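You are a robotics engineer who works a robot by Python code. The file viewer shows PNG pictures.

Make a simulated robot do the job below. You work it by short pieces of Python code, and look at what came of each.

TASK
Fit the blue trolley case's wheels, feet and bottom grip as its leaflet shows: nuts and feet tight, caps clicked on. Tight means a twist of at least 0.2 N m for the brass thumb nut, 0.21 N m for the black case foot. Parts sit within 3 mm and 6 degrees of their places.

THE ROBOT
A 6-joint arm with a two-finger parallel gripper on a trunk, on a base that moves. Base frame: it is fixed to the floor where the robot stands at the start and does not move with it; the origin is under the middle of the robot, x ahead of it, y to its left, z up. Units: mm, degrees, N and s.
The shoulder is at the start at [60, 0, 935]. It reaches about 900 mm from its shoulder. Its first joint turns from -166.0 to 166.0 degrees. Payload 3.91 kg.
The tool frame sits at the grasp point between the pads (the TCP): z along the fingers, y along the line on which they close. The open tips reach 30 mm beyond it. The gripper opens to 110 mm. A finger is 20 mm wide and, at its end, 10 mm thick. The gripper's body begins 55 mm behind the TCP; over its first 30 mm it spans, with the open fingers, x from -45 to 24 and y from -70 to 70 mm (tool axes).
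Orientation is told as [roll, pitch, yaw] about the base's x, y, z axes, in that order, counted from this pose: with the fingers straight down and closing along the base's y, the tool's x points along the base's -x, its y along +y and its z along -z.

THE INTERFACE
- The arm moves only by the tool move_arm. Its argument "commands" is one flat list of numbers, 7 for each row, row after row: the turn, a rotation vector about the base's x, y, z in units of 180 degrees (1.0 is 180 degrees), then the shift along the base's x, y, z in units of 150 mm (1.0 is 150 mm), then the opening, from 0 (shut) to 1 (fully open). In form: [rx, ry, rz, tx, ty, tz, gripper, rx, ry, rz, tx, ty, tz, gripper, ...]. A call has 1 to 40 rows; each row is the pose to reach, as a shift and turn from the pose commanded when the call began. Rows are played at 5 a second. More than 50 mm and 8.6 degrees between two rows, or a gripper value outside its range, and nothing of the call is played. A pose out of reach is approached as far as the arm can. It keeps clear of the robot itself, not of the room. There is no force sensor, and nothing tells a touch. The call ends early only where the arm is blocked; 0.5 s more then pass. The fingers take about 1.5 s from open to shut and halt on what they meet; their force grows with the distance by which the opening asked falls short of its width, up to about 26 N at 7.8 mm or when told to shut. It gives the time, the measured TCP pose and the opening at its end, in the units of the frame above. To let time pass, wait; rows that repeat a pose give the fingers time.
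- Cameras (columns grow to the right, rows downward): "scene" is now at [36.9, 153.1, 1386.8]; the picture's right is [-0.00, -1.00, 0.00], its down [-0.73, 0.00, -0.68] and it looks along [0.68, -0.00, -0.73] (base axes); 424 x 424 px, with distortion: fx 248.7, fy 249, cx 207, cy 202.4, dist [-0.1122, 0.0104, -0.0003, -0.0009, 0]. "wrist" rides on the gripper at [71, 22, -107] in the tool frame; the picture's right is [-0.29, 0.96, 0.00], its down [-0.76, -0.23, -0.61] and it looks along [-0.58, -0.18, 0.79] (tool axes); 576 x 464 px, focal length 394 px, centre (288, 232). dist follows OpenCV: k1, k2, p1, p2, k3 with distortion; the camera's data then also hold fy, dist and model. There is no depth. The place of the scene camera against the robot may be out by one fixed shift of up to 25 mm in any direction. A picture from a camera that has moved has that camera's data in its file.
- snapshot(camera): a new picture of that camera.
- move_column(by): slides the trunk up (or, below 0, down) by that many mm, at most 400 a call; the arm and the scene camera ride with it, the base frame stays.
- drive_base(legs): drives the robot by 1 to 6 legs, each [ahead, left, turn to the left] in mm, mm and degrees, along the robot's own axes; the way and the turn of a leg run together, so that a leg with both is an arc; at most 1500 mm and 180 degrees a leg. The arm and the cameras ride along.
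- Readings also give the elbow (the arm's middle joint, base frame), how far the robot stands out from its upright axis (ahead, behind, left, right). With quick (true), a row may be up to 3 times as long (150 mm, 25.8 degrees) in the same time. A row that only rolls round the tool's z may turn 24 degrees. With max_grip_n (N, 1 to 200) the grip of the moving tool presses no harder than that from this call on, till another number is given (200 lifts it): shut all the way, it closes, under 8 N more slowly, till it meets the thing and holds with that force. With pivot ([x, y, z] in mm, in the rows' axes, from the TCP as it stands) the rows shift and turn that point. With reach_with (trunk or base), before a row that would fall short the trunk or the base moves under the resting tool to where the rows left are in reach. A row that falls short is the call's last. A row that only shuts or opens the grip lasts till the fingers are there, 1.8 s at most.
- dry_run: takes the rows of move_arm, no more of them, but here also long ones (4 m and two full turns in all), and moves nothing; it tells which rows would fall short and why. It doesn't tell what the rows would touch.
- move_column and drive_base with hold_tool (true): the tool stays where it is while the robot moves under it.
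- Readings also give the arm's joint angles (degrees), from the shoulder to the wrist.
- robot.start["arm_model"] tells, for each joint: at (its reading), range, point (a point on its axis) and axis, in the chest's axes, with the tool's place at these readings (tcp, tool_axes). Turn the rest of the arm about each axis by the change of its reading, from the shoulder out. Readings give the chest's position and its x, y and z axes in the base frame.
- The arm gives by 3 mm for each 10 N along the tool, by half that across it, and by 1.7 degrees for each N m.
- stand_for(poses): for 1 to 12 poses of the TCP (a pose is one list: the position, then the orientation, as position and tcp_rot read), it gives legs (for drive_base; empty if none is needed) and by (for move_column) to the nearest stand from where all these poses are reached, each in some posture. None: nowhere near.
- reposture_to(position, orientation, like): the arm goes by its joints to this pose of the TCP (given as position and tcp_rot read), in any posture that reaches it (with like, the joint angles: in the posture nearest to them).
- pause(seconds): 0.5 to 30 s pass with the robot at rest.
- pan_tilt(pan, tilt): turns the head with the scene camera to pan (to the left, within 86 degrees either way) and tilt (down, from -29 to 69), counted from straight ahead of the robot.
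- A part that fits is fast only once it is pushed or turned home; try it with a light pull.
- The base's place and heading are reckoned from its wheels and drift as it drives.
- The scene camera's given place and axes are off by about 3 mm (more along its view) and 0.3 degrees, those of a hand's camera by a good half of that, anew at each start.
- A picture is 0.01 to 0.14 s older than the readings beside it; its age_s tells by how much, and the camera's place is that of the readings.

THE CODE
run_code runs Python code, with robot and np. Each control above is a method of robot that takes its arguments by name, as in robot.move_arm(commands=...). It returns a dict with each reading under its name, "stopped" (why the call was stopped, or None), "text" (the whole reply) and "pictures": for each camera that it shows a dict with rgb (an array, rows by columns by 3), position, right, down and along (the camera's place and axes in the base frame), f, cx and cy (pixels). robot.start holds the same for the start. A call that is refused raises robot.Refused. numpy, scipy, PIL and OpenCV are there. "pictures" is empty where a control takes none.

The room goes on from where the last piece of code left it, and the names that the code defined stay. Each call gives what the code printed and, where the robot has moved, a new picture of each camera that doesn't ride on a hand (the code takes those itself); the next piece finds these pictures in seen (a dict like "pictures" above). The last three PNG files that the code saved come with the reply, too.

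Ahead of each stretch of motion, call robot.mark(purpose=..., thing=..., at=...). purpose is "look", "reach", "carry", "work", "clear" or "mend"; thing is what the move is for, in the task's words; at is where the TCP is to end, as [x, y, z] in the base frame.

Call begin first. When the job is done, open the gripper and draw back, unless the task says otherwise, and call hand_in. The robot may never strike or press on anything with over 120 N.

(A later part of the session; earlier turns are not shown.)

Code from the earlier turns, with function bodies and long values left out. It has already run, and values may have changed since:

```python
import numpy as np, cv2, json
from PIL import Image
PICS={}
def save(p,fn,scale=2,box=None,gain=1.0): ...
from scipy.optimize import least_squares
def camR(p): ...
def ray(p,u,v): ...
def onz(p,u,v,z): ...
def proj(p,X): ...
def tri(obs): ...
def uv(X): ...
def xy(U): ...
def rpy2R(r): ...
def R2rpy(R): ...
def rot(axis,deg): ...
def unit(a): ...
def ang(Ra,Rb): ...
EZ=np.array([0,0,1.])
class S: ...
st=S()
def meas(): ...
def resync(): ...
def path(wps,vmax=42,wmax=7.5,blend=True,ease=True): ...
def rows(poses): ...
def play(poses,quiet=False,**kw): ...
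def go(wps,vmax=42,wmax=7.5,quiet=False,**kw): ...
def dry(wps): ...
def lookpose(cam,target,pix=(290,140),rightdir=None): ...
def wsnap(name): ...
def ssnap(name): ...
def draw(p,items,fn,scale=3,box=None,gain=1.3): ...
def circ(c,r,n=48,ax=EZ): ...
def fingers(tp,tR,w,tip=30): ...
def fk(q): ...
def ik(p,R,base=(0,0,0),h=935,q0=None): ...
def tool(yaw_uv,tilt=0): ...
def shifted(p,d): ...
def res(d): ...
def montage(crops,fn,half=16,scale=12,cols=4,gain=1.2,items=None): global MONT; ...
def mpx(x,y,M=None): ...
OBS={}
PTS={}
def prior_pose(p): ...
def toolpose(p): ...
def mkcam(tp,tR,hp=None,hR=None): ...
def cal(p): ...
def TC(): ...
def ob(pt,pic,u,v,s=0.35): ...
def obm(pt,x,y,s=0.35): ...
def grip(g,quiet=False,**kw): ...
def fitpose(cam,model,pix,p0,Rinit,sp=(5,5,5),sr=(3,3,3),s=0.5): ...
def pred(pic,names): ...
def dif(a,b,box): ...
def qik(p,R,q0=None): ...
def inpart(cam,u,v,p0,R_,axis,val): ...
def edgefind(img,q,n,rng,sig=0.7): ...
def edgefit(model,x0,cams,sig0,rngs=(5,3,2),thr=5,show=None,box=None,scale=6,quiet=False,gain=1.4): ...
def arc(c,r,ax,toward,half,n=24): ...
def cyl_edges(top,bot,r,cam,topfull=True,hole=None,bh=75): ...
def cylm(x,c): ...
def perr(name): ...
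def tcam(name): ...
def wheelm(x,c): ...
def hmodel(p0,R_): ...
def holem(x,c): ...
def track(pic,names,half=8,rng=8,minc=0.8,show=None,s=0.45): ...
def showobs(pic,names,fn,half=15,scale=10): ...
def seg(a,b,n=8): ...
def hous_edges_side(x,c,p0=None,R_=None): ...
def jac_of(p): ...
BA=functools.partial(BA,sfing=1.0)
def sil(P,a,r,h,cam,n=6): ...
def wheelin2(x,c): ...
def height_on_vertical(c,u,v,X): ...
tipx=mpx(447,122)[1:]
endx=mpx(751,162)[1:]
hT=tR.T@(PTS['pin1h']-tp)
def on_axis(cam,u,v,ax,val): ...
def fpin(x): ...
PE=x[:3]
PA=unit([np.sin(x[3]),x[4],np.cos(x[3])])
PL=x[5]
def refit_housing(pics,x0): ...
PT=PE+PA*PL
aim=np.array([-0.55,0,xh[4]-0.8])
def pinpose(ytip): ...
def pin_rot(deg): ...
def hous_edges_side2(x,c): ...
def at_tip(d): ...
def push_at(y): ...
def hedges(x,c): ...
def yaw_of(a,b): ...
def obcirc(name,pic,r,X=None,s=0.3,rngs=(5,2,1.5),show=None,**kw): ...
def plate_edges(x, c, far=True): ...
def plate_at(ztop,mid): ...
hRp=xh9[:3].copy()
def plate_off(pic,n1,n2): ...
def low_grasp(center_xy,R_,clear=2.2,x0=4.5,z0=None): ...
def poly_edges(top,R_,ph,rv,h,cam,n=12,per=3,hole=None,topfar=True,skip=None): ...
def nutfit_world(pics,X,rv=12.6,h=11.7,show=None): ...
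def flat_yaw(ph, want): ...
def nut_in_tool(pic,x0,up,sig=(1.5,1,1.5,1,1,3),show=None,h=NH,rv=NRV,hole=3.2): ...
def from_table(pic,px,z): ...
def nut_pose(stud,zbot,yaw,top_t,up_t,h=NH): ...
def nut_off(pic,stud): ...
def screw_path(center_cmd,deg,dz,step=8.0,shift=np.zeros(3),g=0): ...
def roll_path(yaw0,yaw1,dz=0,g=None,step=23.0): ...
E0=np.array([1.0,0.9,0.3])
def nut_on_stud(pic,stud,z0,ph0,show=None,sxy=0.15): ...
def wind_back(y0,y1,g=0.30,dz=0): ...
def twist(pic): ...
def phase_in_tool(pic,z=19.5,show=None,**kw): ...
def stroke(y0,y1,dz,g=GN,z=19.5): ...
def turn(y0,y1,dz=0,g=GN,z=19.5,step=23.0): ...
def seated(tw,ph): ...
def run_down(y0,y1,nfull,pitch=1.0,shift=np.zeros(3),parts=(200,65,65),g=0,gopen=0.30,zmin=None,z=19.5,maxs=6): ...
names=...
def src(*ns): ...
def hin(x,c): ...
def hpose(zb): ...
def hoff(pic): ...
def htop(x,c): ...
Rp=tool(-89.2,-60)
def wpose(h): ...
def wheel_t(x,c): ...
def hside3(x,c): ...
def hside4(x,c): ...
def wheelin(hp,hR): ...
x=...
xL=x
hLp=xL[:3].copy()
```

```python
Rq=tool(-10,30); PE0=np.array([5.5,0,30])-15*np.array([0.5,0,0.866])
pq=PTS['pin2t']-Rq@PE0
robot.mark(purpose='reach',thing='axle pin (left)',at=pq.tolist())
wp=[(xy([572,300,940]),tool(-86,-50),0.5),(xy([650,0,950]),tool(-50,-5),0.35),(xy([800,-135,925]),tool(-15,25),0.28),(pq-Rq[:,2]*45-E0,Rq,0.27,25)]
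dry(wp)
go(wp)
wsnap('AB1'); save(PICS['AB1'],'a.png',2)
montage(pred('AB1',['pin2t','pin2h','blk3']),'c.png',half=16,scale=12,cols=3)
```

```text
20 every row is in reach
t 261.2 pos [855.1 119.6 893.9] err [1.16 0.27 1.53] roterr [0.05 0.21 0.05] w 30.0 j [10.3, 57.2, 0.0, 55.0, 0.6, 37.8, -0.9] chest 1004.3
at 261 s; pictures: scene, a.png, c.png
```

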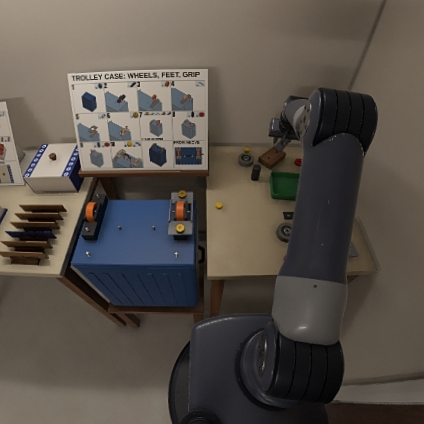

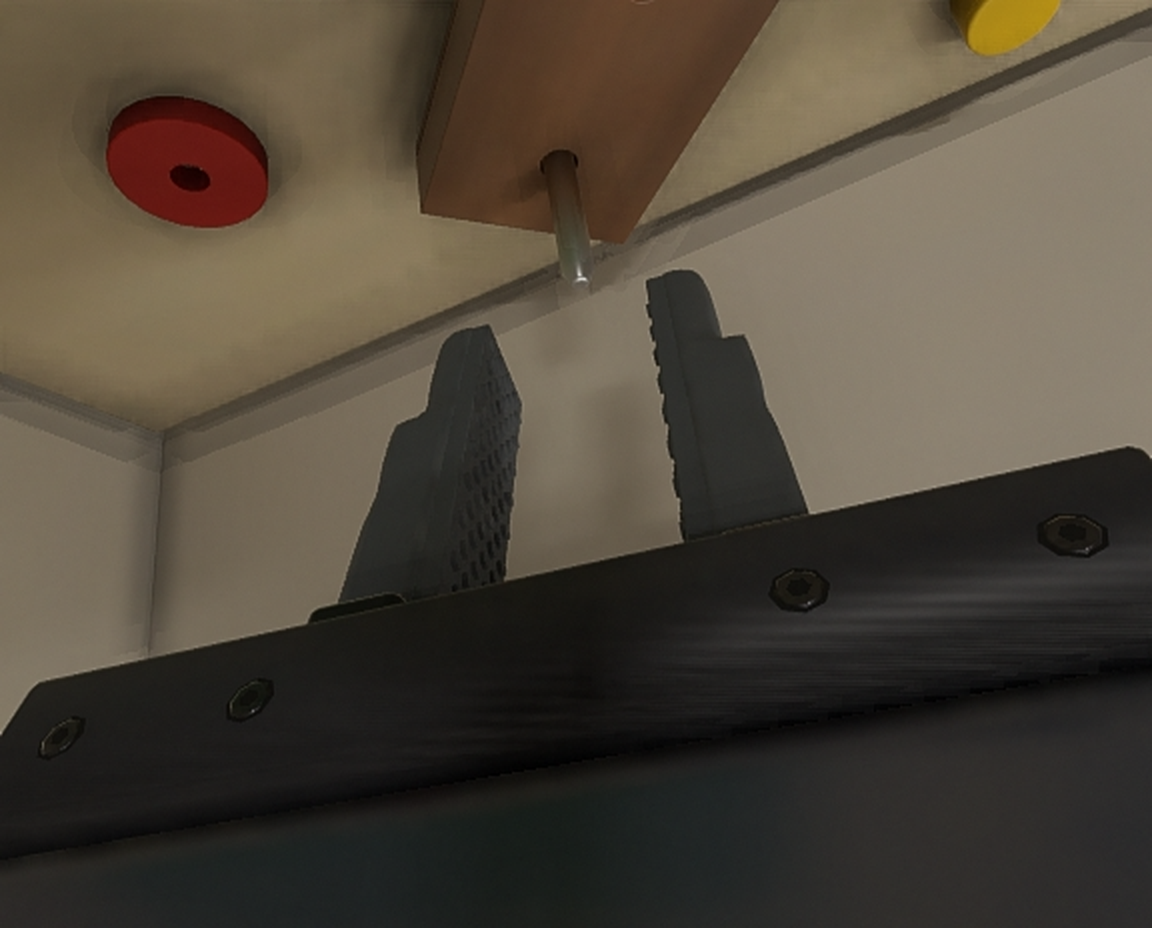

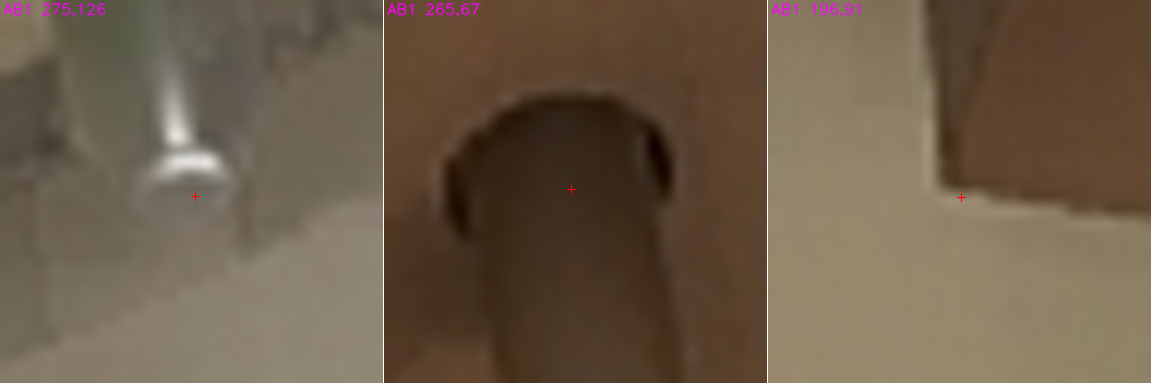

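```python
obm('pin2t',188,188,0.6); obm('pin2h',560,180,0.6); obm('blk3',948,187,0.5)
obcirc('red2','AB1',4.75)
BA(only=['pin2','red2'])
tp,tR=toolpose(PICS['AB1']); print(tR.T@(PTS['pin2t']-tp),perr('AB1'))
pq=PTS['pin2t']-Rq@PE0; e=perr('AB1')
go([(pq-e-Rq[:,2]*15,Rq,0.22,18),(pq-e,Rq,0.2,9)])
play([(st.p,st.R,0)]*3)
wsnap('AB2'); 
Image.fromarray(np.hstack([PICS[n]['rgb'][:300,150:430] for n in('AB2','A3')])).resize((2*700,750)).save('a.png')
```

```text
circ red2 AB1 r 4.66 dpx [-1.12 -0.51]
HE [ 2.32 -0.41 -2.11  0.04  0.01  0.01] f -0.0 dq [-0.  0.  0. -0. -0.  0.] fing [-0.21  0.72 -0.73] chi2 199.7 px 0.16 tool px 0.85 pose rms [0.44 0.39 0.35 0.01 0.02 0.02]
  pin2t [ 879.77 -170.35  839.9 ] [0.46 0.24 0.4 ]
  red2 [ 845.91 -259.46  787.54] [0.38 0.23 0.44]
  pin2h [ 879.32 -170.19  803.38] [0.57 0.28 0.47]
[-2.09 -0.24 63.07] [0.48 0.92 1.16]
t 262.8 pos [878.2 124.3 852.3] err [ 1.49  1.47 -0.17] roterr [-0.03  0.2   0.1 ] w 22.9 j [10.2, 64.3, 0.0, 48.6, 0.5, 37.1, -0.8] chest 1004.3
t 264.0 pos [878.2 124.2 852.4] err [ 1.49  1.37 -0.07] roterr [-0.05  0.3   0.1 ] w 7.0 j [10.2, 64.3, 0.0, 48.6, 0.4, 37.2, -0.7] chest 1004.3
at 264 s; pictures: scene, a.png
```

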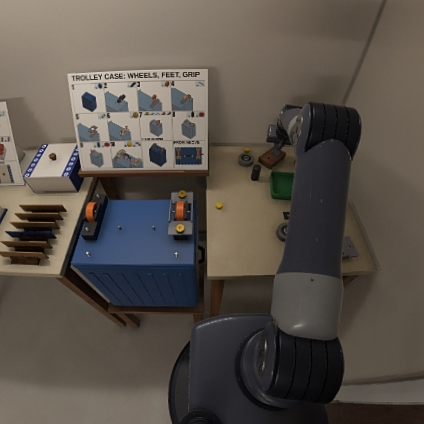

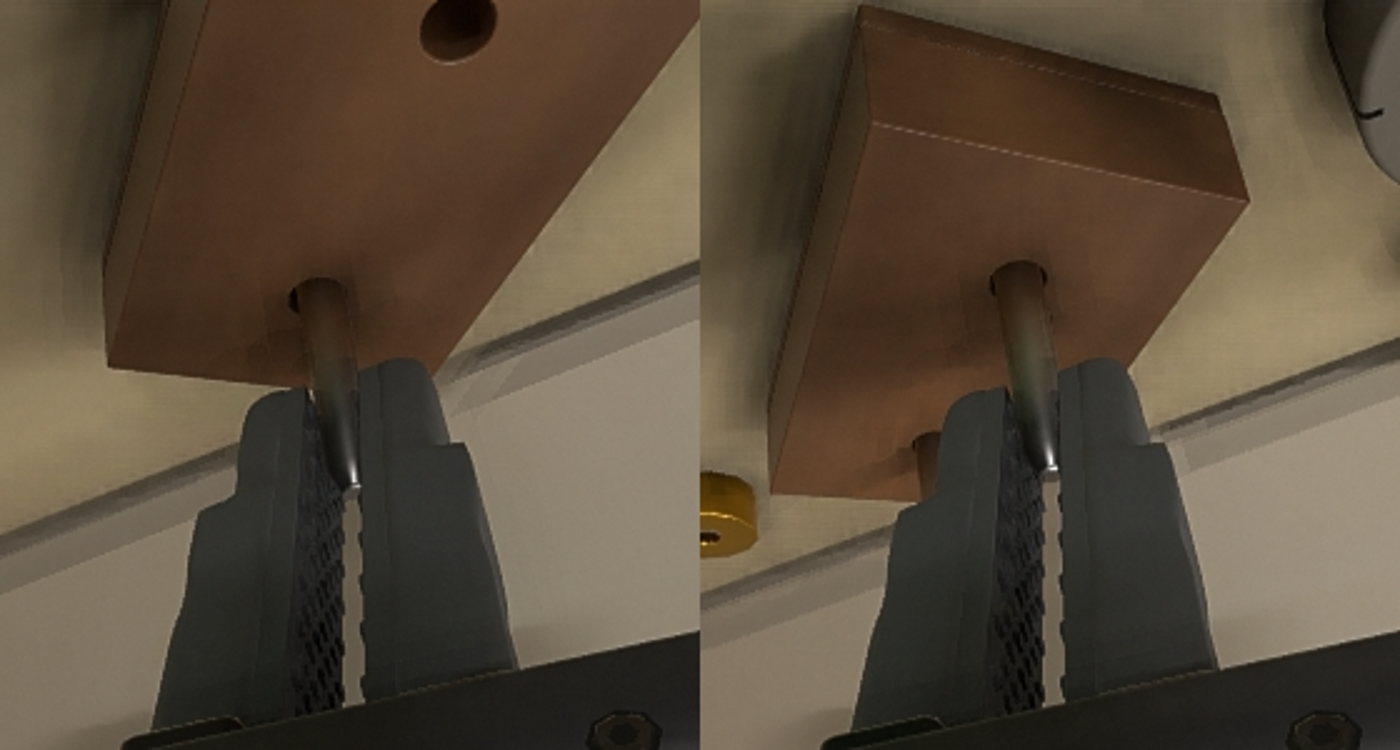

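```python
robot.mark(purpose='carry',thing='axle pin (left)',at=xy([565,393,844]).tolist())
go([(st.p+[0,0,8],Rq,0,5),(st.p+[0,0,42],Rq,0,14)])
wsnap('AB3')
Image.fromarray(np.hstack([PICS[n]['rgb'][:300,150:430] for n in('AB3','A4')])).resize((2*700,750)).save('a.png')
import types
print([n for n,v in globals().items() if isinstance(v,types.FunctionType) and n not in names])
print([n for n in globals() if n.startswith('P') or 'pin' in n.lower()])
```

```text
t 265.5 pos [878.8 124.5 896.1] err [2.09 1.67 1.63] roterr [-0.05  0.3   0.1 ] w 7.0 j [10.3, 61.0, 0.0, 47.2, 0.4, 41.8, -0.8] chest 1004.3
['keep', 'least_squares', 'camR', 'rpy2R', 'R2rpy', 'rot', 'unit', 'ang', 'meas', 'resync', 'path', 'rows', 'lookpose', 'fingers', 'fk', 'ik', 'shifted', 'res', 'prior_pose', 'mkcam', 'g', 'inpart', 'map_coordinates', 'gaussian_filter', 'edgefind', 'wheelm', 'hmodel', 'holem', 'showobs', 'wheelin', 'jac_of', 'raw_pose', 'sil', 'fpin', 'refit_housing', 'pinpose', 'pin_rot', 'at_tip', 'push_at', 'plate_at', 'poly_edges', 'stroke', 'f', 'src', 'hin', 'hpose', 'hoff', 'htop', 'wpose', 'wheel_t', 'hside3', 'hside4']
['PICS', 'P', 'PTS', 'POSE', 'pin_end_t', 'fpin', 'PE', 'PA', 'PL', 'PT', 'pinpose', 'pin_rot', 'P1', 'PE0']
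at 266 s; pictures: scene, a.png
```

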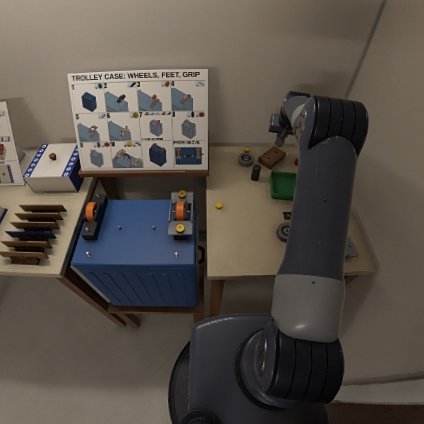

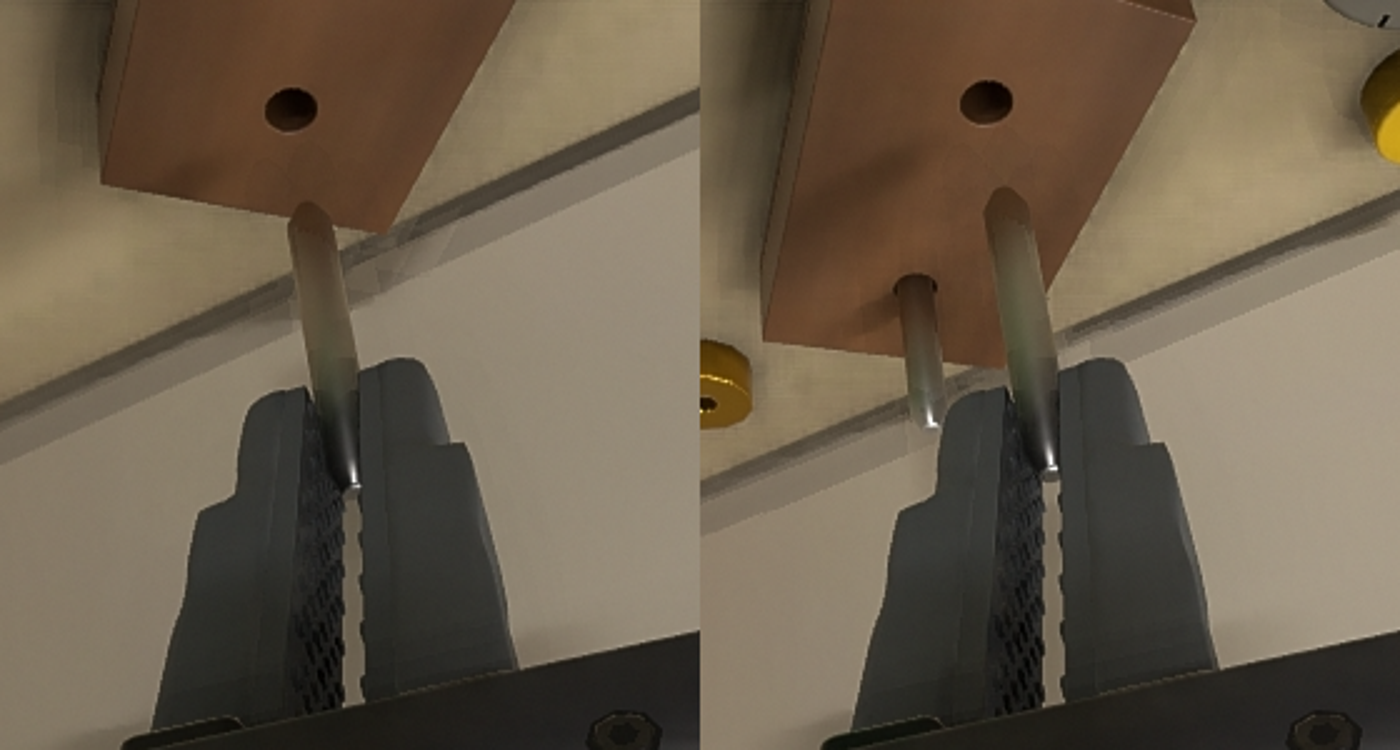

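```python
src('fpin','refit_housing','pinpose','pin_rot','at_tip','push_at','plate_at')
print(PE,PA,PL,PT)
montage([('AB3',274,86),('AB3',291,196),('A4',271,80),('A4',290,190),('A5',271,80),('A6',271,80)],'a.png',half=14,scale=12,cols=4,gain=1.4)
Image.fromarray(np.vstack([np.hstack([PICS[n]['rgb'][:330,60:500] for n in r]) for r in(('A5','A6','A7'),('A8','A9','A9'))])).save('b.png')
```

```text
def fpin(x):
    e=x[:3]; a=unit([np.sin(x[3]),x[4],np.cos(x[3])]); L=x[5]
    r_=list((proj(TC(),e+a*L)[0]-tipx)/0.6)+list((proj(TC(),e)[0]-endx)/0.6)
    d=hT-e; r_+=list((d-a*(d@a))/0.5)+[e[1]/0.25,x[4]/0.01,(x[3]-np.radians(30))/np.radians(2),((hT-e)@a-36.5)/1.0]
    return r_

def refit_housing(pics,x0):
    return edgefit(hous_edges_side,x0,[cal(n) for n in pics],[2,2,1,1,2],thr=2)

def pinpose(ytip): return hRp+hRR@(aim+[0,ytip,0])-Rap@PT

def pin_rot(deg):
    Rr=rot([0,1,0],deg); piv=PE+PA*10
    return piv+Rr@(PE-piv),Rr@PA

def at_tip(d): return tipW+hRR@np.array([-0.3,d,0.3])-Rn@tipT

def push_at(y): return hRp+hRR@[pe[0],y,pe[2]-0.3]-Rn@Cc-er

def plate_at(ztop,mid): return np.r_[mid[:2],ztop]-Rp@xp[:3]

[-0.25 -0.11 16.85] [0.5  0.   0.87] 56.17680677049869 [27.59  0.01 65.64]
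at 266 s; pictures: a.png, b.png
```

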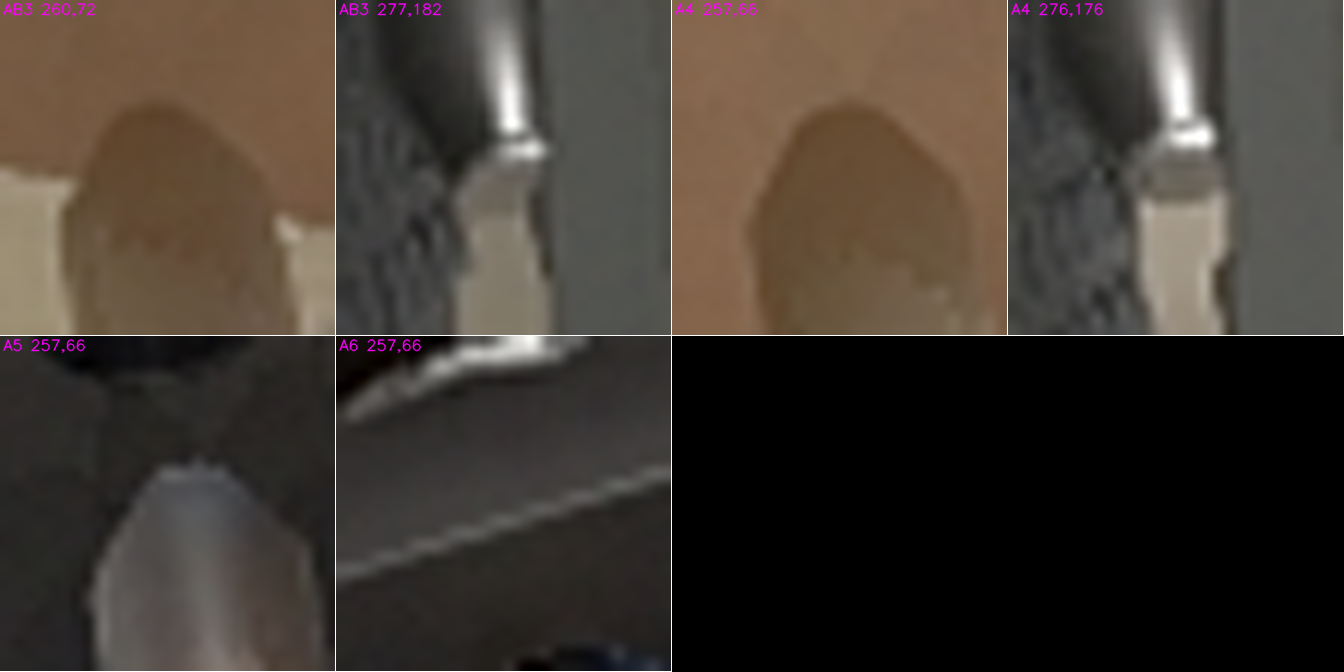

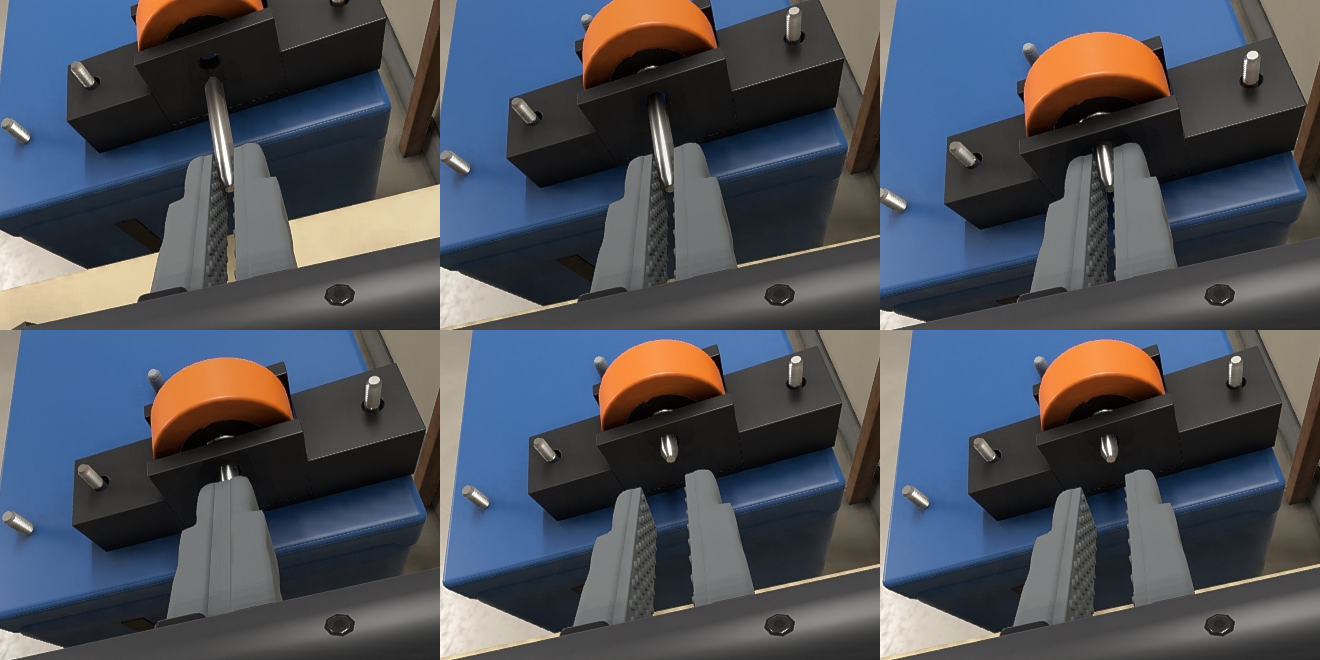

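```python
print('old',proj(TC(),[PE,PT]),tipx,endx,hT)
old_tipx,old_endx=np.array(tipx),np.array(endx)
tipx=old_tipx+np.array([272.9-271.8,80.6-74.6]); endx=old_endx+np.array([290.7-290.2,197.8-190.8])
ob('pin2h','AB3',150+291/2.5,110/2.5); obcirc('pin2h','AB3',4.3); ob('blk3','AB2',150+108/2.5,367/2.5,0.6); ob('blk3','AB3',150+102/2.5,184/2.5,0.6); ob('pin2h','AB2',150+319/2.5,298/2.5,0.8)
BA(only=['pin2'])
tp,tR=toolpose(PICS['AB2']); hT=tR.T@(PTS['pin2h']-tp); print(hT,tR.T@(PTS['pin2t']-tp))
o=least_squares(lambda x:fpin(np.r_[x,PL]),[-1,0,16,np.radians(30),0]); x=o.x; print(x[:3],np.degrees(x[3]),x[4],o.fun.round(1))
PE=x[:3]; PA=unit([np.sin(x[3]),x[4],np.cos(x[3])]); PT=PE+PA*PL; print(PT)
print('first',aim,uv(PICS['A5']['cp']))
```

```text
old [[289.88 190.1 ]
 [271.24  77.15]] (271.7, 77.2) (290.1, 190.2) [18.11 -0.15 48.98]
  circ pin2h AB3 r 4.69 dpx [2.34 1.36]
HE [ 2.34 -0.41 -2.16  0.03  0.01  0.  ] f -0.0 dq [-0.  0.  0. -0. -0.  0.] fing [-0.21  0.74 -0.74] chi2 205.1 px 0.17 tool px 0.84 pose rms [0.43 0.4  0.35 0.01 0.02 0.02]
  pin2t [ 879.84 -170.28  839.94] [0.46 0.23 0.4 ]
  pin2h [ 879.48 -169.98  803.46] [0.5  0.22 0.46]
[15.84 -0.7  47.68] [-2.62 -0.92 16.21]
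[-2.42 -0.28 15.44] 29.632694544087272 0.003144843818592331 [-0.5  0.2  0.9 -0.4 -0.1 -1.1  0.1 -1.1  0.3 -0.2  0.6]
[25.36 -0.1  64.27]
first [-0.55  0.   34.65] [570.06  78.01 845.08]
at 266 s; pictures: none, as the robot has not moved
```

```python
x=edgefit(hside4,np.r_[hLp[:2],800.97,xL[3]],[cal('WB5')],[1,1,0.02,0.4],rngs=(3,2,1.5),thr=3); print(uv(x[:3]))
x8=edgefit(hside4,np.r_[hRp,0.8],[cal('W8')],[1,1,0.02,0.4],rngs=(3,2,1.5),thr=3); print(uv(x8[:3]),uv(hRp))
hLp=np.r_[x[:2],800.97]-(x8[:3]-hRp)*[1,1,0]*0.5; hLR=rot(EZ,19+x[3]); print(uv(hLp))
PEd,PAd=pin_rot(-1.8); PTd=PEd+PAd*PL
tl=-(90-np.degrees(np.arctan2(PAd[0],PAd[2]))); Rn=tool(x[3]-90,tl); print(tl,hLR.T@Rn@PAd)
aimL=np.array([0.55,0,34.65])
def pinL(ytip,dz=0): return hLp+hLR@(aimL+[0,ytip,dz])-Rn@PTd
print(uv(pinL(-25)),uv(pinL(-25)-Rn[:,2]*225))
wp=[(xy([800,-135,930]),tool(-18,22),0,30),(xy([650,0,955]),tool(-58,-12),0),(xy([572,230,945]),tool(-86,-54),0),(xy([565,335,905]),Rn,0,35),(pinL(-25,22)-E0,Rn,0,16)]
dry(wp)
go(wp)
wsnap('AB4'); save(PICS['AB4'],'a.png',2); ssnap('s6'); save(PICS['s6'],'b.png',6,(70,130,230,260),1.5)
```

```text
edgefit [388.91 604.63 800.97   0.74] n 105 med 0.42 inl 0.83
[564.57 445.07 800.97]
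edgefit [480.64 353.54 800.97   1.  ] n 105 med 0.45 inl 0.88
[569.55 177.8  800.97] [569.39 177.63 800.97]
[564.49 444.99 800.97]
-62.167305455912725 [ 0.  1. -0.]
[566.36 351.31 844.65] [568.94 152.35 949.7 ]
24 every row is in reach
t 270.8 pos [420.1 517.1 867.8] err [-0.03  1.44  1.45] roterr [-0.14  0.2  -0.  ] w 7.0 j [-27.9, 52.9, 0.0, 89.4, 92.4, 52.1, 43.8] chest 1005.1
at 271 s; pictures: scene, a.png, b.png
```

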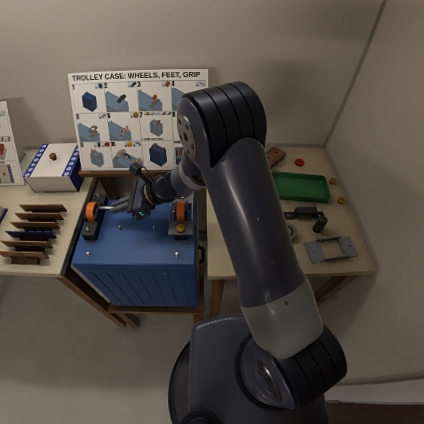

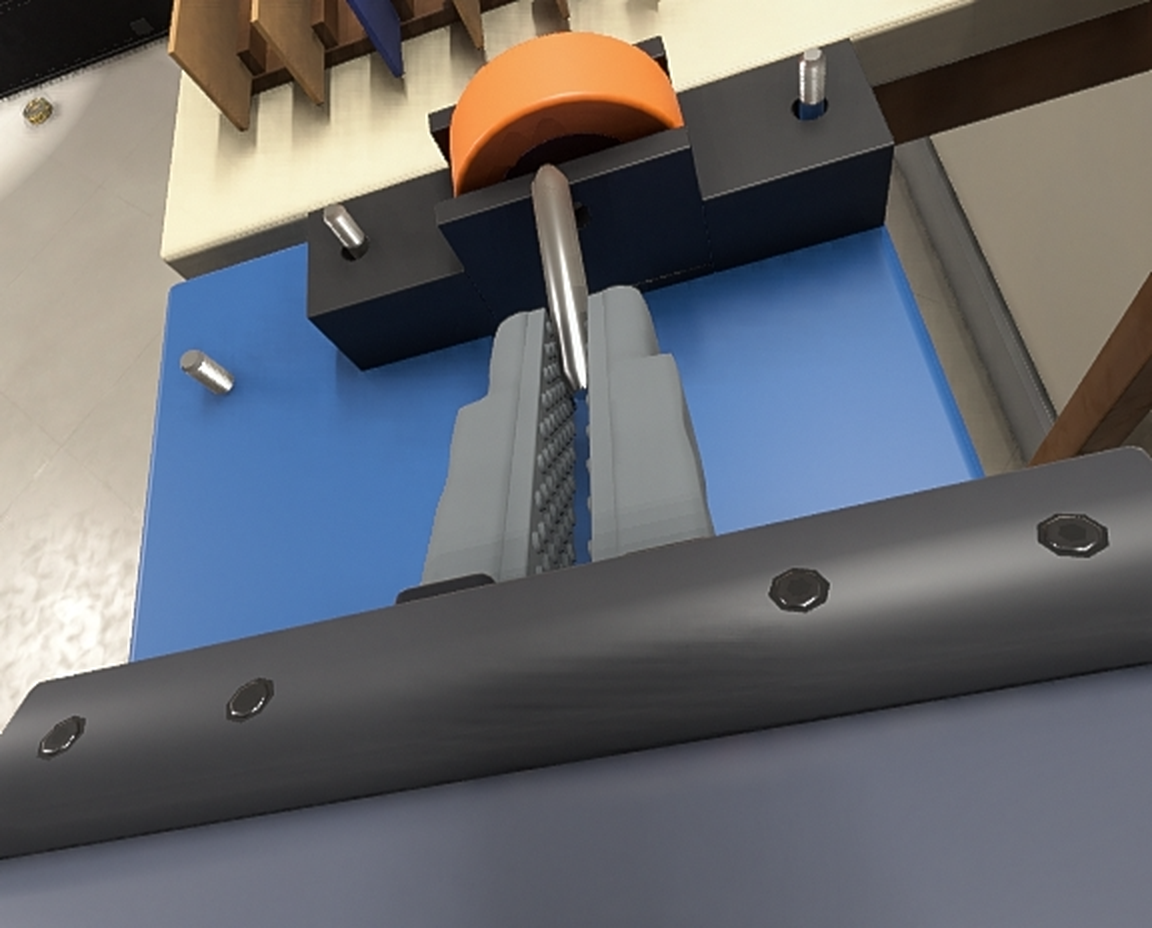

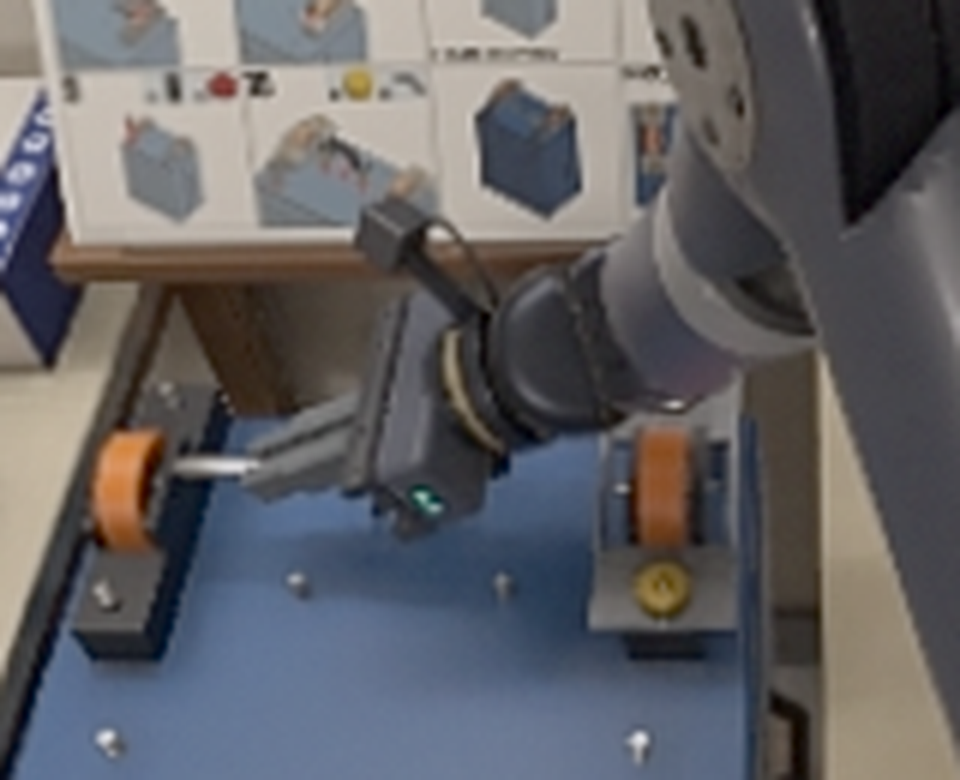

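```python
c6=cal('s6'); tp,tR=toolpose(PICS['AB4'])
print([(L_,((proj(c6,tp-tR[:,2]*L_)[0]-[70,130])*6).round()) for L_ in(0,100,140,165,200,225)])
track('AB4',['sL1t','sL2t','fLt'],minc=0.7)
montage(pred('AB4',['sL1t','sL2t','fLt'])+[('AB4',274,88),('AB4',290,195),('AB4',288,106),('AB3',274,88),('AB3',290,195)],'a.png',half=14,scale=12,cols=4,gain=1.5)
```

```text
[(0, array([304., 460.])), (100, array([468., 396.])), (140, array([539., 368.])), (165, array([586., 350.])), (200, array([653., 324.])), (225, array([703., 304.]))]
  trk AB4 sL1t 0.32 [0.25 8.  ] WB5 REJ
  trk AB4 sL2t 0.46 [-3.75 -4.75] HA3 REJ
  trk AB4 fLt 0.86 [-0.75  0.5 ] WB5
at 271 s; pictures: a.png
```

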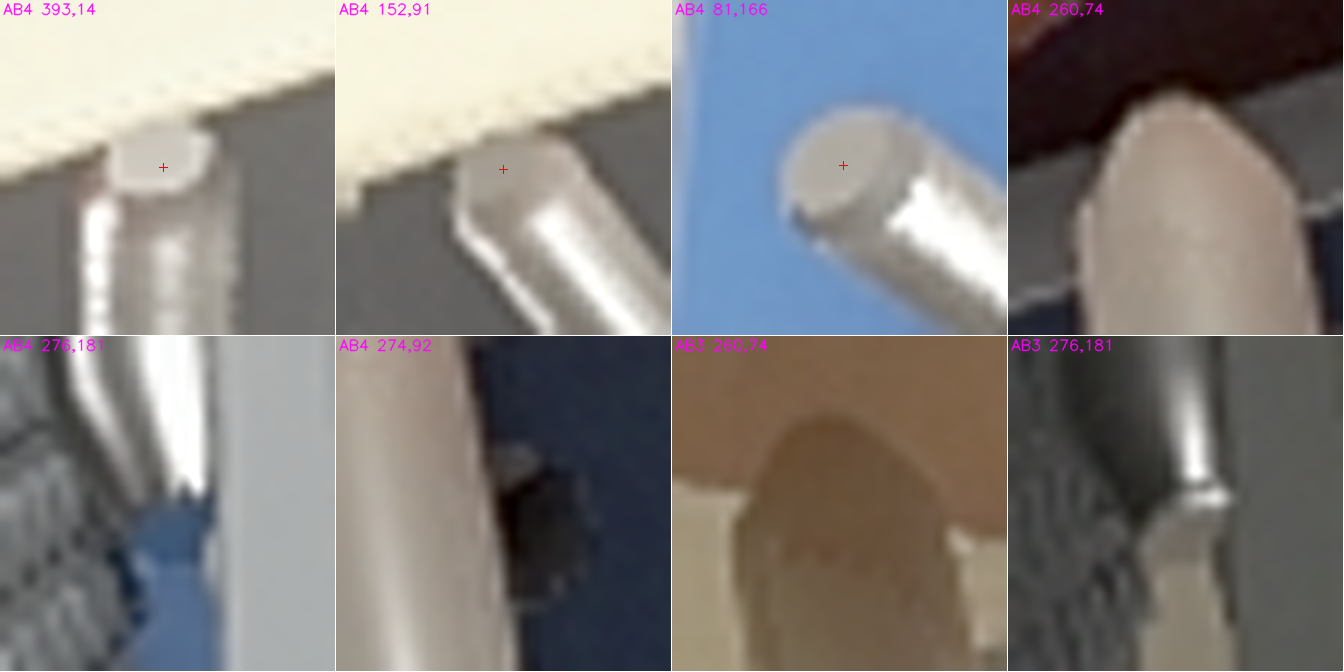

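```python
obm('sL1t',160,157,0.5); obm('sL2t',497,168,0.6); obm('fLt',839,163)
BA(only=['sL','fL'])
def hside5(x,c):
    R_=rot(EZ,19+x[3]); p0=x[:3]
    E=[([-29,-18.8,46],[-6,-18.8,46],8),([8,-18.8,46],[29,-18.8,46],8),([-29,-12.2,46],[-6,-12.2,46],6),([8,-12.2,46],[29,-12.2,46],6),([-30.8,-18.8,46],[-30.8,-12.2,46],3),([30.8,-18.8,46],[30.8,-12.2,46],3),([76.6,-18,29.2],[76.6,18,29.2],8),([-76.6,-18,29.2],[-76.6,18,29.2],8),([76.6,18.8,29.2],[40,18.8,29.2],6),([-55,18.8,29.2],[-35,18.8,29.2],6),([-30.8,-18.8,46],[-30.8,-18.8,29],4),([-75,-18.8,29.2],[-33,-18.8,29.2],8),([75,-18.8,29.2],[33,-18.8,29.2],8),([-75,-18.8,0],[-35,-18.8,0],8),([75,-18.8,0],[20,-18.8,0],8),([76.6,-18.8,29],[76.6,-18.8,0],6),([-76.6,-18.8,29],[-76.6,-18.8,0],6)]
    return [p0+seg(np.array(a),np.array(b),n)@R_.T for a,b,n in E]
x5=edgefit(hside5,np.r_[hRp,0.9],[cal('A5')],[1,1,0.02,0.4],rngs=(3,2,1.5),thr=3); print('A5',uv(x5[:3]),uv(hRp))
x=edgefit(hside5,np.r_[hLp,0.8],[cal('AB4')],[1,1,0.02,0.4],rngs=(3,2,1.5),thr=3,show='a.png',gain=1.7); print('AB4',uv(x[:3]),uv(hLp))
hLp=x[:3]-(x5[:3]-hRp); hLR=rot(EZ,19+x[3])
for d in(-0.6,-1.0,-1.4): e_,a_=pin_rot(d); print(d,proj(TC(),e_+a_*PL)-proj(TC(),PT))
PEd,PAd=pin_rot(-1.0); PTd=PEd+PAd*PL
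tl=-(90-np.degrees(np.arctan2(PAd[0],PAd[2]))); Rn=tool(x[3]-90,tl); print(tl,hLR.T@Rn@PAd)
tp,tR=toolpose(PICS['AB4']); print(hLR.T@(tp+tR@PTd-hLp),hLR.T@tR@PAd,perr('AB4'))
e=(perr('AB4')+E0)/2
go([(pinL(-24)-e,Rn,0,9)])
wsnap('AB5'); save(PICS['AB5'],'b.png',2)
```

```text
HE [ 2.34 -0.41 -2.16  0.03  0.01  0.  ] f -0.0 dq [-0.  0.  0. -0. -0.  0.] fing [-0.21  0.73 -0.75] chi2 205.9 px 0.17 tool px 0.84 pose rms [0.43 0.4  0.35 0.01 0.02 0.02]
  fLt [439.48 434.92 815.57] [0.28 0.24 0.28]
  sL2t [503.41 445.61 843.89] [0.18 0.22 0.25]
  sL1t [627.43 447.12 843.91] [0.2  0.26 0.26]
edgefit [480.96 353.35 800.96   0.86] n 97 med 0.5 inl 0.65
A5 [569.8  177.51 800.96] [569.39 177.63 800.97]
edgefit [388.95 604.45 800.97   0.72] n 108 med 0.35 inl 0.7
AB4 [564.55 444.89 800.97] [564.49 444.99 800.97]
-0.6 [[0.32 0.79]]
-1.0 [[0.54 1.32]]
-1.4 [[0.76 1.85]]
-61.36730545591273 [0. 1. 0.]
[ -0.28 -23.78  57.99] [0.   1.   0.01] [-0.6   1.67  1.09]
t 272.5 pos [420.2 516.  843.8] err [ 0.03 -0.23 -0.47] roterr [ 0.3  -0.15 -0.06] w 7.0 j [-27.9, 55.7, 0.0, 89.1, 94.0, 51.6, 40.6] chest 1005.1
at 273 s; pictures: scene, a.png, b.png
```

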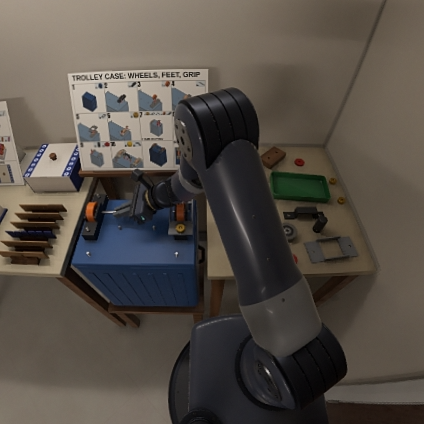

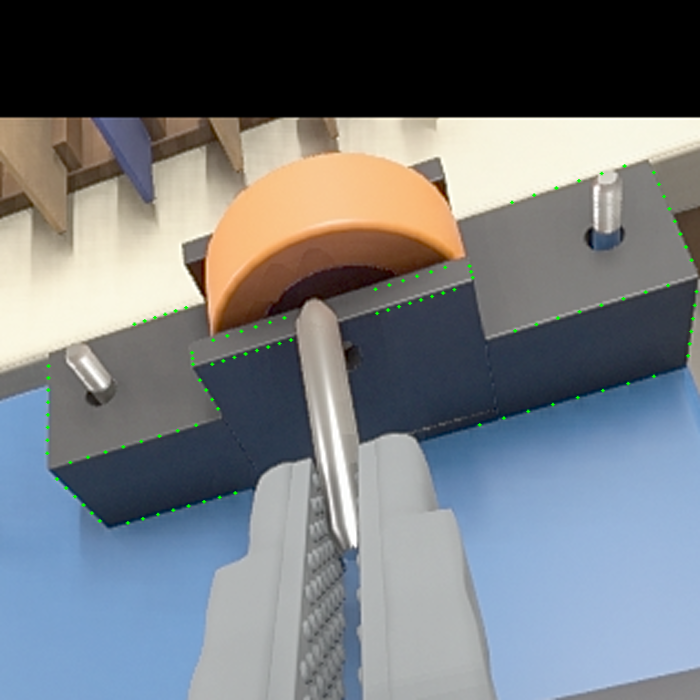

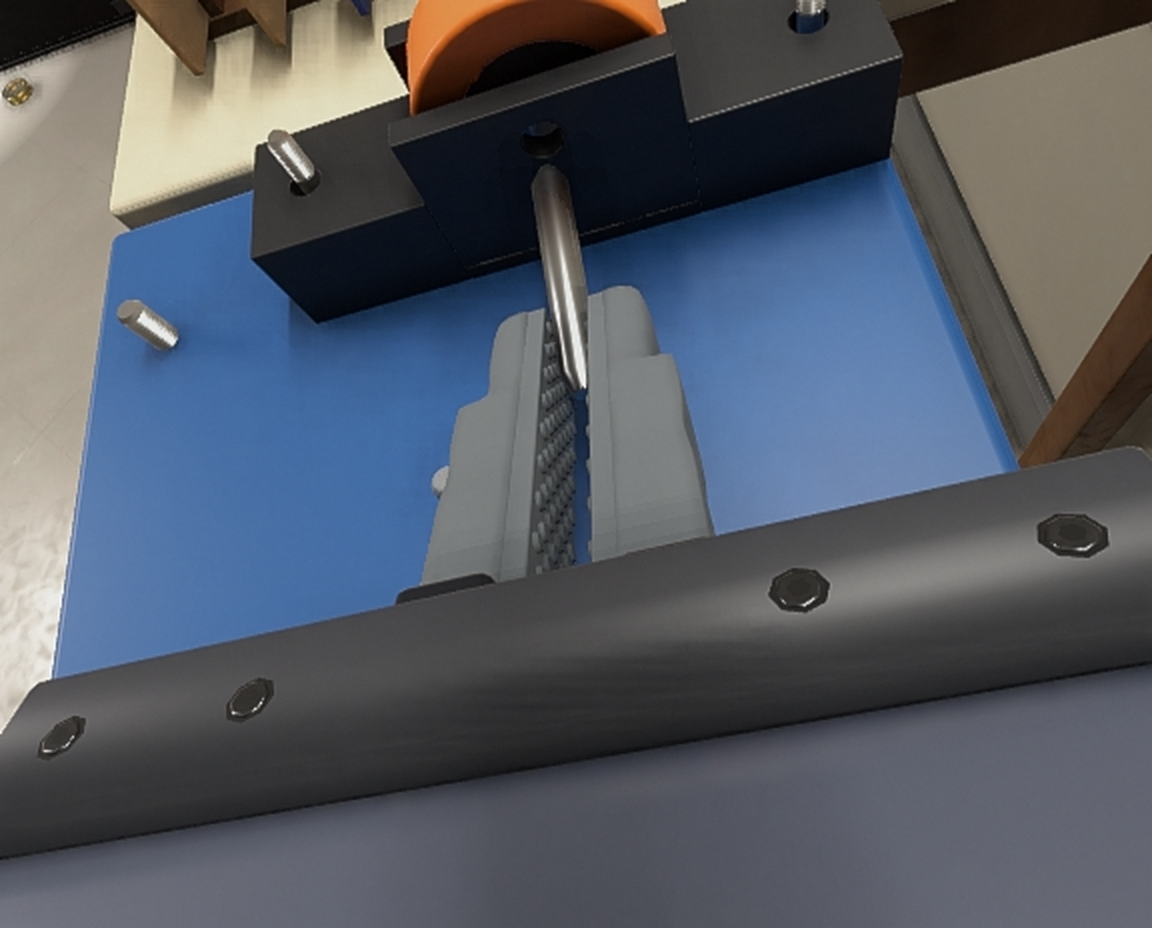

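```python
track('AB5',['sL2t','fLt'],minc=0.7); BA(only=['sL','fL'])
def hside6(x,c):
    R_=rot(EZ,19+x[3]); p0=x[:3]; hw=x[4]; hb=x[5]; W=x[7]
    E=[([-29,-W,hw],[29,-W,hw],16),([-29,-12.2,hw],[29,-12.2,hw],10),([-30.8,-W,hw],[-30.8,-12.2,hw],3),([30.8,-W,hw],[30.8,-12.2,hw],3),([76.6,-18,hb],[76.6,5,hb],6),([-76.6,-18,hb],[-76.6,18,hb],8),([-55,W,hb],[-35,W,hb],6),([-30.8,-W,hw],[-30.8,-W,hb],4),([30.8,-W,hw],[30.8,-W,hb],4),([-75,-W,hb],[-33,-W,hb],8),([75,-W,hb],[33,-W,hb],8),([-75,-W,0],[-30,-W,0],10),([75,-W,0],[20,-W,0],10),([76.6,-W,hb],[76.6,-W,0],6),([-76.6,-W,hb],[-76.6,-W,0],6)]
    return [p0+seg(np.array(a),np.array(b),n)@R_.T for a,b,n in E]+[arc(p0+R_@[0,-W,x[6]],4.5,R_[:,1],p0+[0,0,100],175,24)]
res_={}
for n,h0 in(('A5',hRp),('AB5',hLp)):
    x=edgefit(hside6,np.r_[h0[:2],800.6,0.8,46.6,29.4,36.2,18.8],[cal(n)],[1,1,0.2,0.4,1,1,1,0.1],rngs=(3,2,1.5),thr=2.5,show='a.png' if n=='A5' else 'b.png',gain=1.9)
    res_[n]=x; R_=rot(EZ,19+x[3]); hole=x[:3]+R_@[0,-x[7],x[6]]; print(n,uv(x[:3]),'hole',uv(hole))
    if n=='A5':
        PE1=np.array([-0.25,-0.11,16.85]); PA1=unit([np.sin(np.radians(29.7)),0.002,np.cos(np.radians(29.7))]); piv=PE1+PA1*10; T1=piv+rot([0,1,0],-1.8)@(PE1+PA1*PL-piv)
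        for m in('A5','A6','A7'):
            tp,tR=toolpose(PICS[m]); a=R_.T@tR@rot([0,1,0],-1.8)@PA1; t=R_.T@(tp+tR@T1-hole); print(m,t,a,'at wall',t-a*t[1]/a[1])
    else:
        tp,tR=toolpose(PICS[n]); a=R_.T@tR@PAd; t=R_.T@(tp+tR@PTd-hole); print(n,t,a,perr(n))
print(dif('AB4','AB5',(270,110,300,200)))
```

```text
trk AB5 sL2t 0.74 [2.  3.5] AB4 
  trk AB5 fLt 0.97 [1.25 0.25] AB4 
HE [ 2.36 -0.41 -2.12  0.03  0.01  0.01] f -0.0 dq [-0. -0.  0. -0. -0.  0.] fing [-0.21  0.74 -0.69] chi2 223.9 px 0.18 tool px 0.83 pose rms [0.43 0.39 0.37 0.01 0.02 0.02]
  fLt [439.55 434.98 815.6 ] [0.27 0.24 0.27]
  sL2t [503.43 445.57 843.64] [0.18 0.21 0.24]
  sL1t [627.46 447.12 843.84] [0.2  0.26 0.26]
edgefit [480.62 353.71 800.26   0.85  47.29  29.26  36.74  18.9 ] n 128 med 0.19 inl 0.92
A5 [569.59 177.96 800.26] hole [569.87 159.06 837.01]
A5 [-0.39 -9.84 -0.78] [ 0.01  1.   -0.03] at wall [-0.3   0.   -1.08]
A6 [-0.68 12.47 -0.12] [-0.  1. -0.] at wall [-0.68  0.   -0.07]
A7 [-0.77 37.2   0.01] [-0.  1. -0.] at wall [-0.76  0.    0.18]
edgefit [388.12 605.32 800.78   0.77  47.21  29.15  36.92  18.91] n 129 med 0.25 inl 0.91
AB5 [564.04 445.98 800.78] hole [564.3  427.08 837.71]
AB5 [-0.71 -6.13 -2.34] [0. 1. 0.] [-1.1   0.72  0.23]
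(array([ 0.  , -0.01], dtype=float32), 0.975)
at 273 s; pictures: a.png, b.png
```

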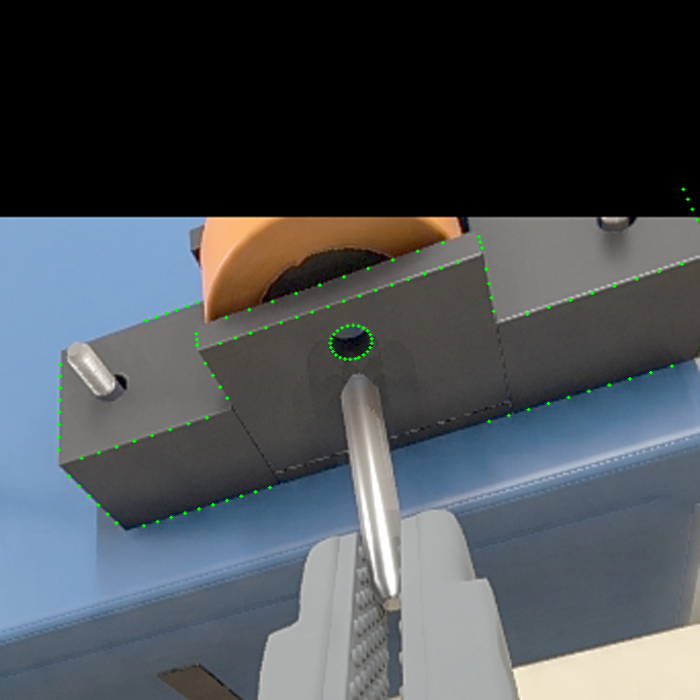

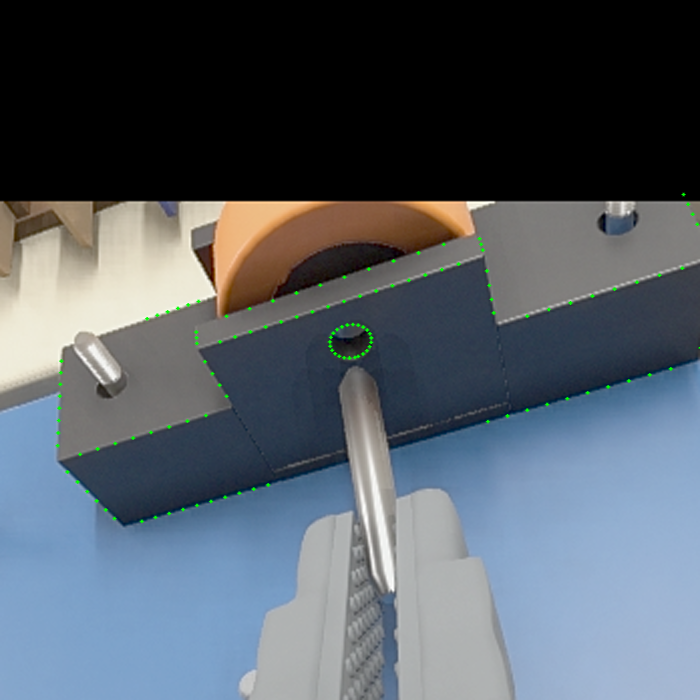

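```python
del OBS['sL2t']['AB5']; BA(only=['sL','fL'])
for n,h0 in(('A5',hRp),('AB4',hLp),('AB5',hLp)):
    mdl=hside6 if n!='AB4' else (lambda x,c:hside6(x,c)[2:-1])
    x=edgefit(mdl,np.r_[h0[:2],800.4,0.8,47.25,29.2,36.83,18.9],[cal(n)],[2,2,2,0.3,.01,.01,.01,0.01],rngs=(3,2,1.5),thr=2.5)
    res_[n]=x; R_=rot(EZ,19+x[3]); hole=x[:3]+R_@[0,-x[7],x[6]]; print(n,uv(x[:3]),'hole',uv(hole))
    tp,tR=toolpose(PICS[n]); print('   tip',R_.T@(tp+tR@(T1 if n=='A5' else PTd)-hole),perr(n))
    if n=='A5':
        tp,tR=toolpose(PICS['A6']); print('   A6 tip',R_.T@(tp+tR@T1-hole))
```

```text
HE [ 2.34 -0.41 -2.15  0.03  0.01  0.01] f -0.0 dq [-0. -0.  0. -0. -0.  0.] fing [-0.21  0.73 -0.75] chi2 206.9 px 0.17 tool px 0.84 pose rms [0.43 0.39 0.35 0.01 0.02 0.02]
  fLt [439.52 434.94 815.53] [0.27 0.24 0.27]
  sL2t [503.44 445.61 843.86] [0.18 0.22 0.25]
  sL1t [627.46 447.12 843.89] [0.2  0.26 0.26]
edgefit [480.61 353.72 800.3    0.84  47.25  29.2   36.83  18.9 ] n 128 med 0.2 inl 0.93
A5 [569.59 177.98 800.3 ] hole [569.86 159.08 837.13]
   tip [-0.37 -9.83 -0.88] [-0.02  0.58  1.08]
   A6 tip [-0.67 12.48 -0.2 ]
edgefit [389.03 604.52 800.77   0.74  47.25  29.2   36.83  18.9 ] n 81 med 0.13 inl 0.95
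AB4 [564.65 444.93 800.77] hole [564.89 426.03 837.6 ]
   tip [-0.77 -4.79 21.33] [-0.57  1.68  1.06]
edgefit [387.99 604.96 800.12   0.75  47.25  29.2   36.83  18.9 ] n 129 med 0.27 inl 0.92
AB5 [563.81 445.69 800.12] hole [564.06 426.79 836.96]
   tip [-0.7  -6.07 -2.25] [-1.25  0.42 -0.42]
at 273 s; pictures: none, as the robot has not moved
```

```python
robot.mark(purpose='work',thing='axle pin (left)',at=(st.p+hLR@[1.3,41.5,1.65]).tolist())
p0_=st.p+hLR@[1.3,0,1.65]
go([(p0_+hLR@[0,3,0],Rn,0,4),(p0_+hLR@[0,19,0],Rn,0,3.5)])
wsnap('AB6'); save(PICS['AB6'],'b.png',2); print(dif('AB5','AB6',(275,130,300,200)))
```

```text
t 274.2 pos [414.5 535.4 845.5] err [-0.48  0.85 -0.42] roterr [ 0.08 -0.12 -0.28] w 7.0 j [-29.9, 56.3, 0.0, 86.9, 94.2, 50.3, 42.7] chest 1005.1
(array([0.01, 0.28], dtype=float32), 0.985)
at 274 s; pictures: scene, b.png
```

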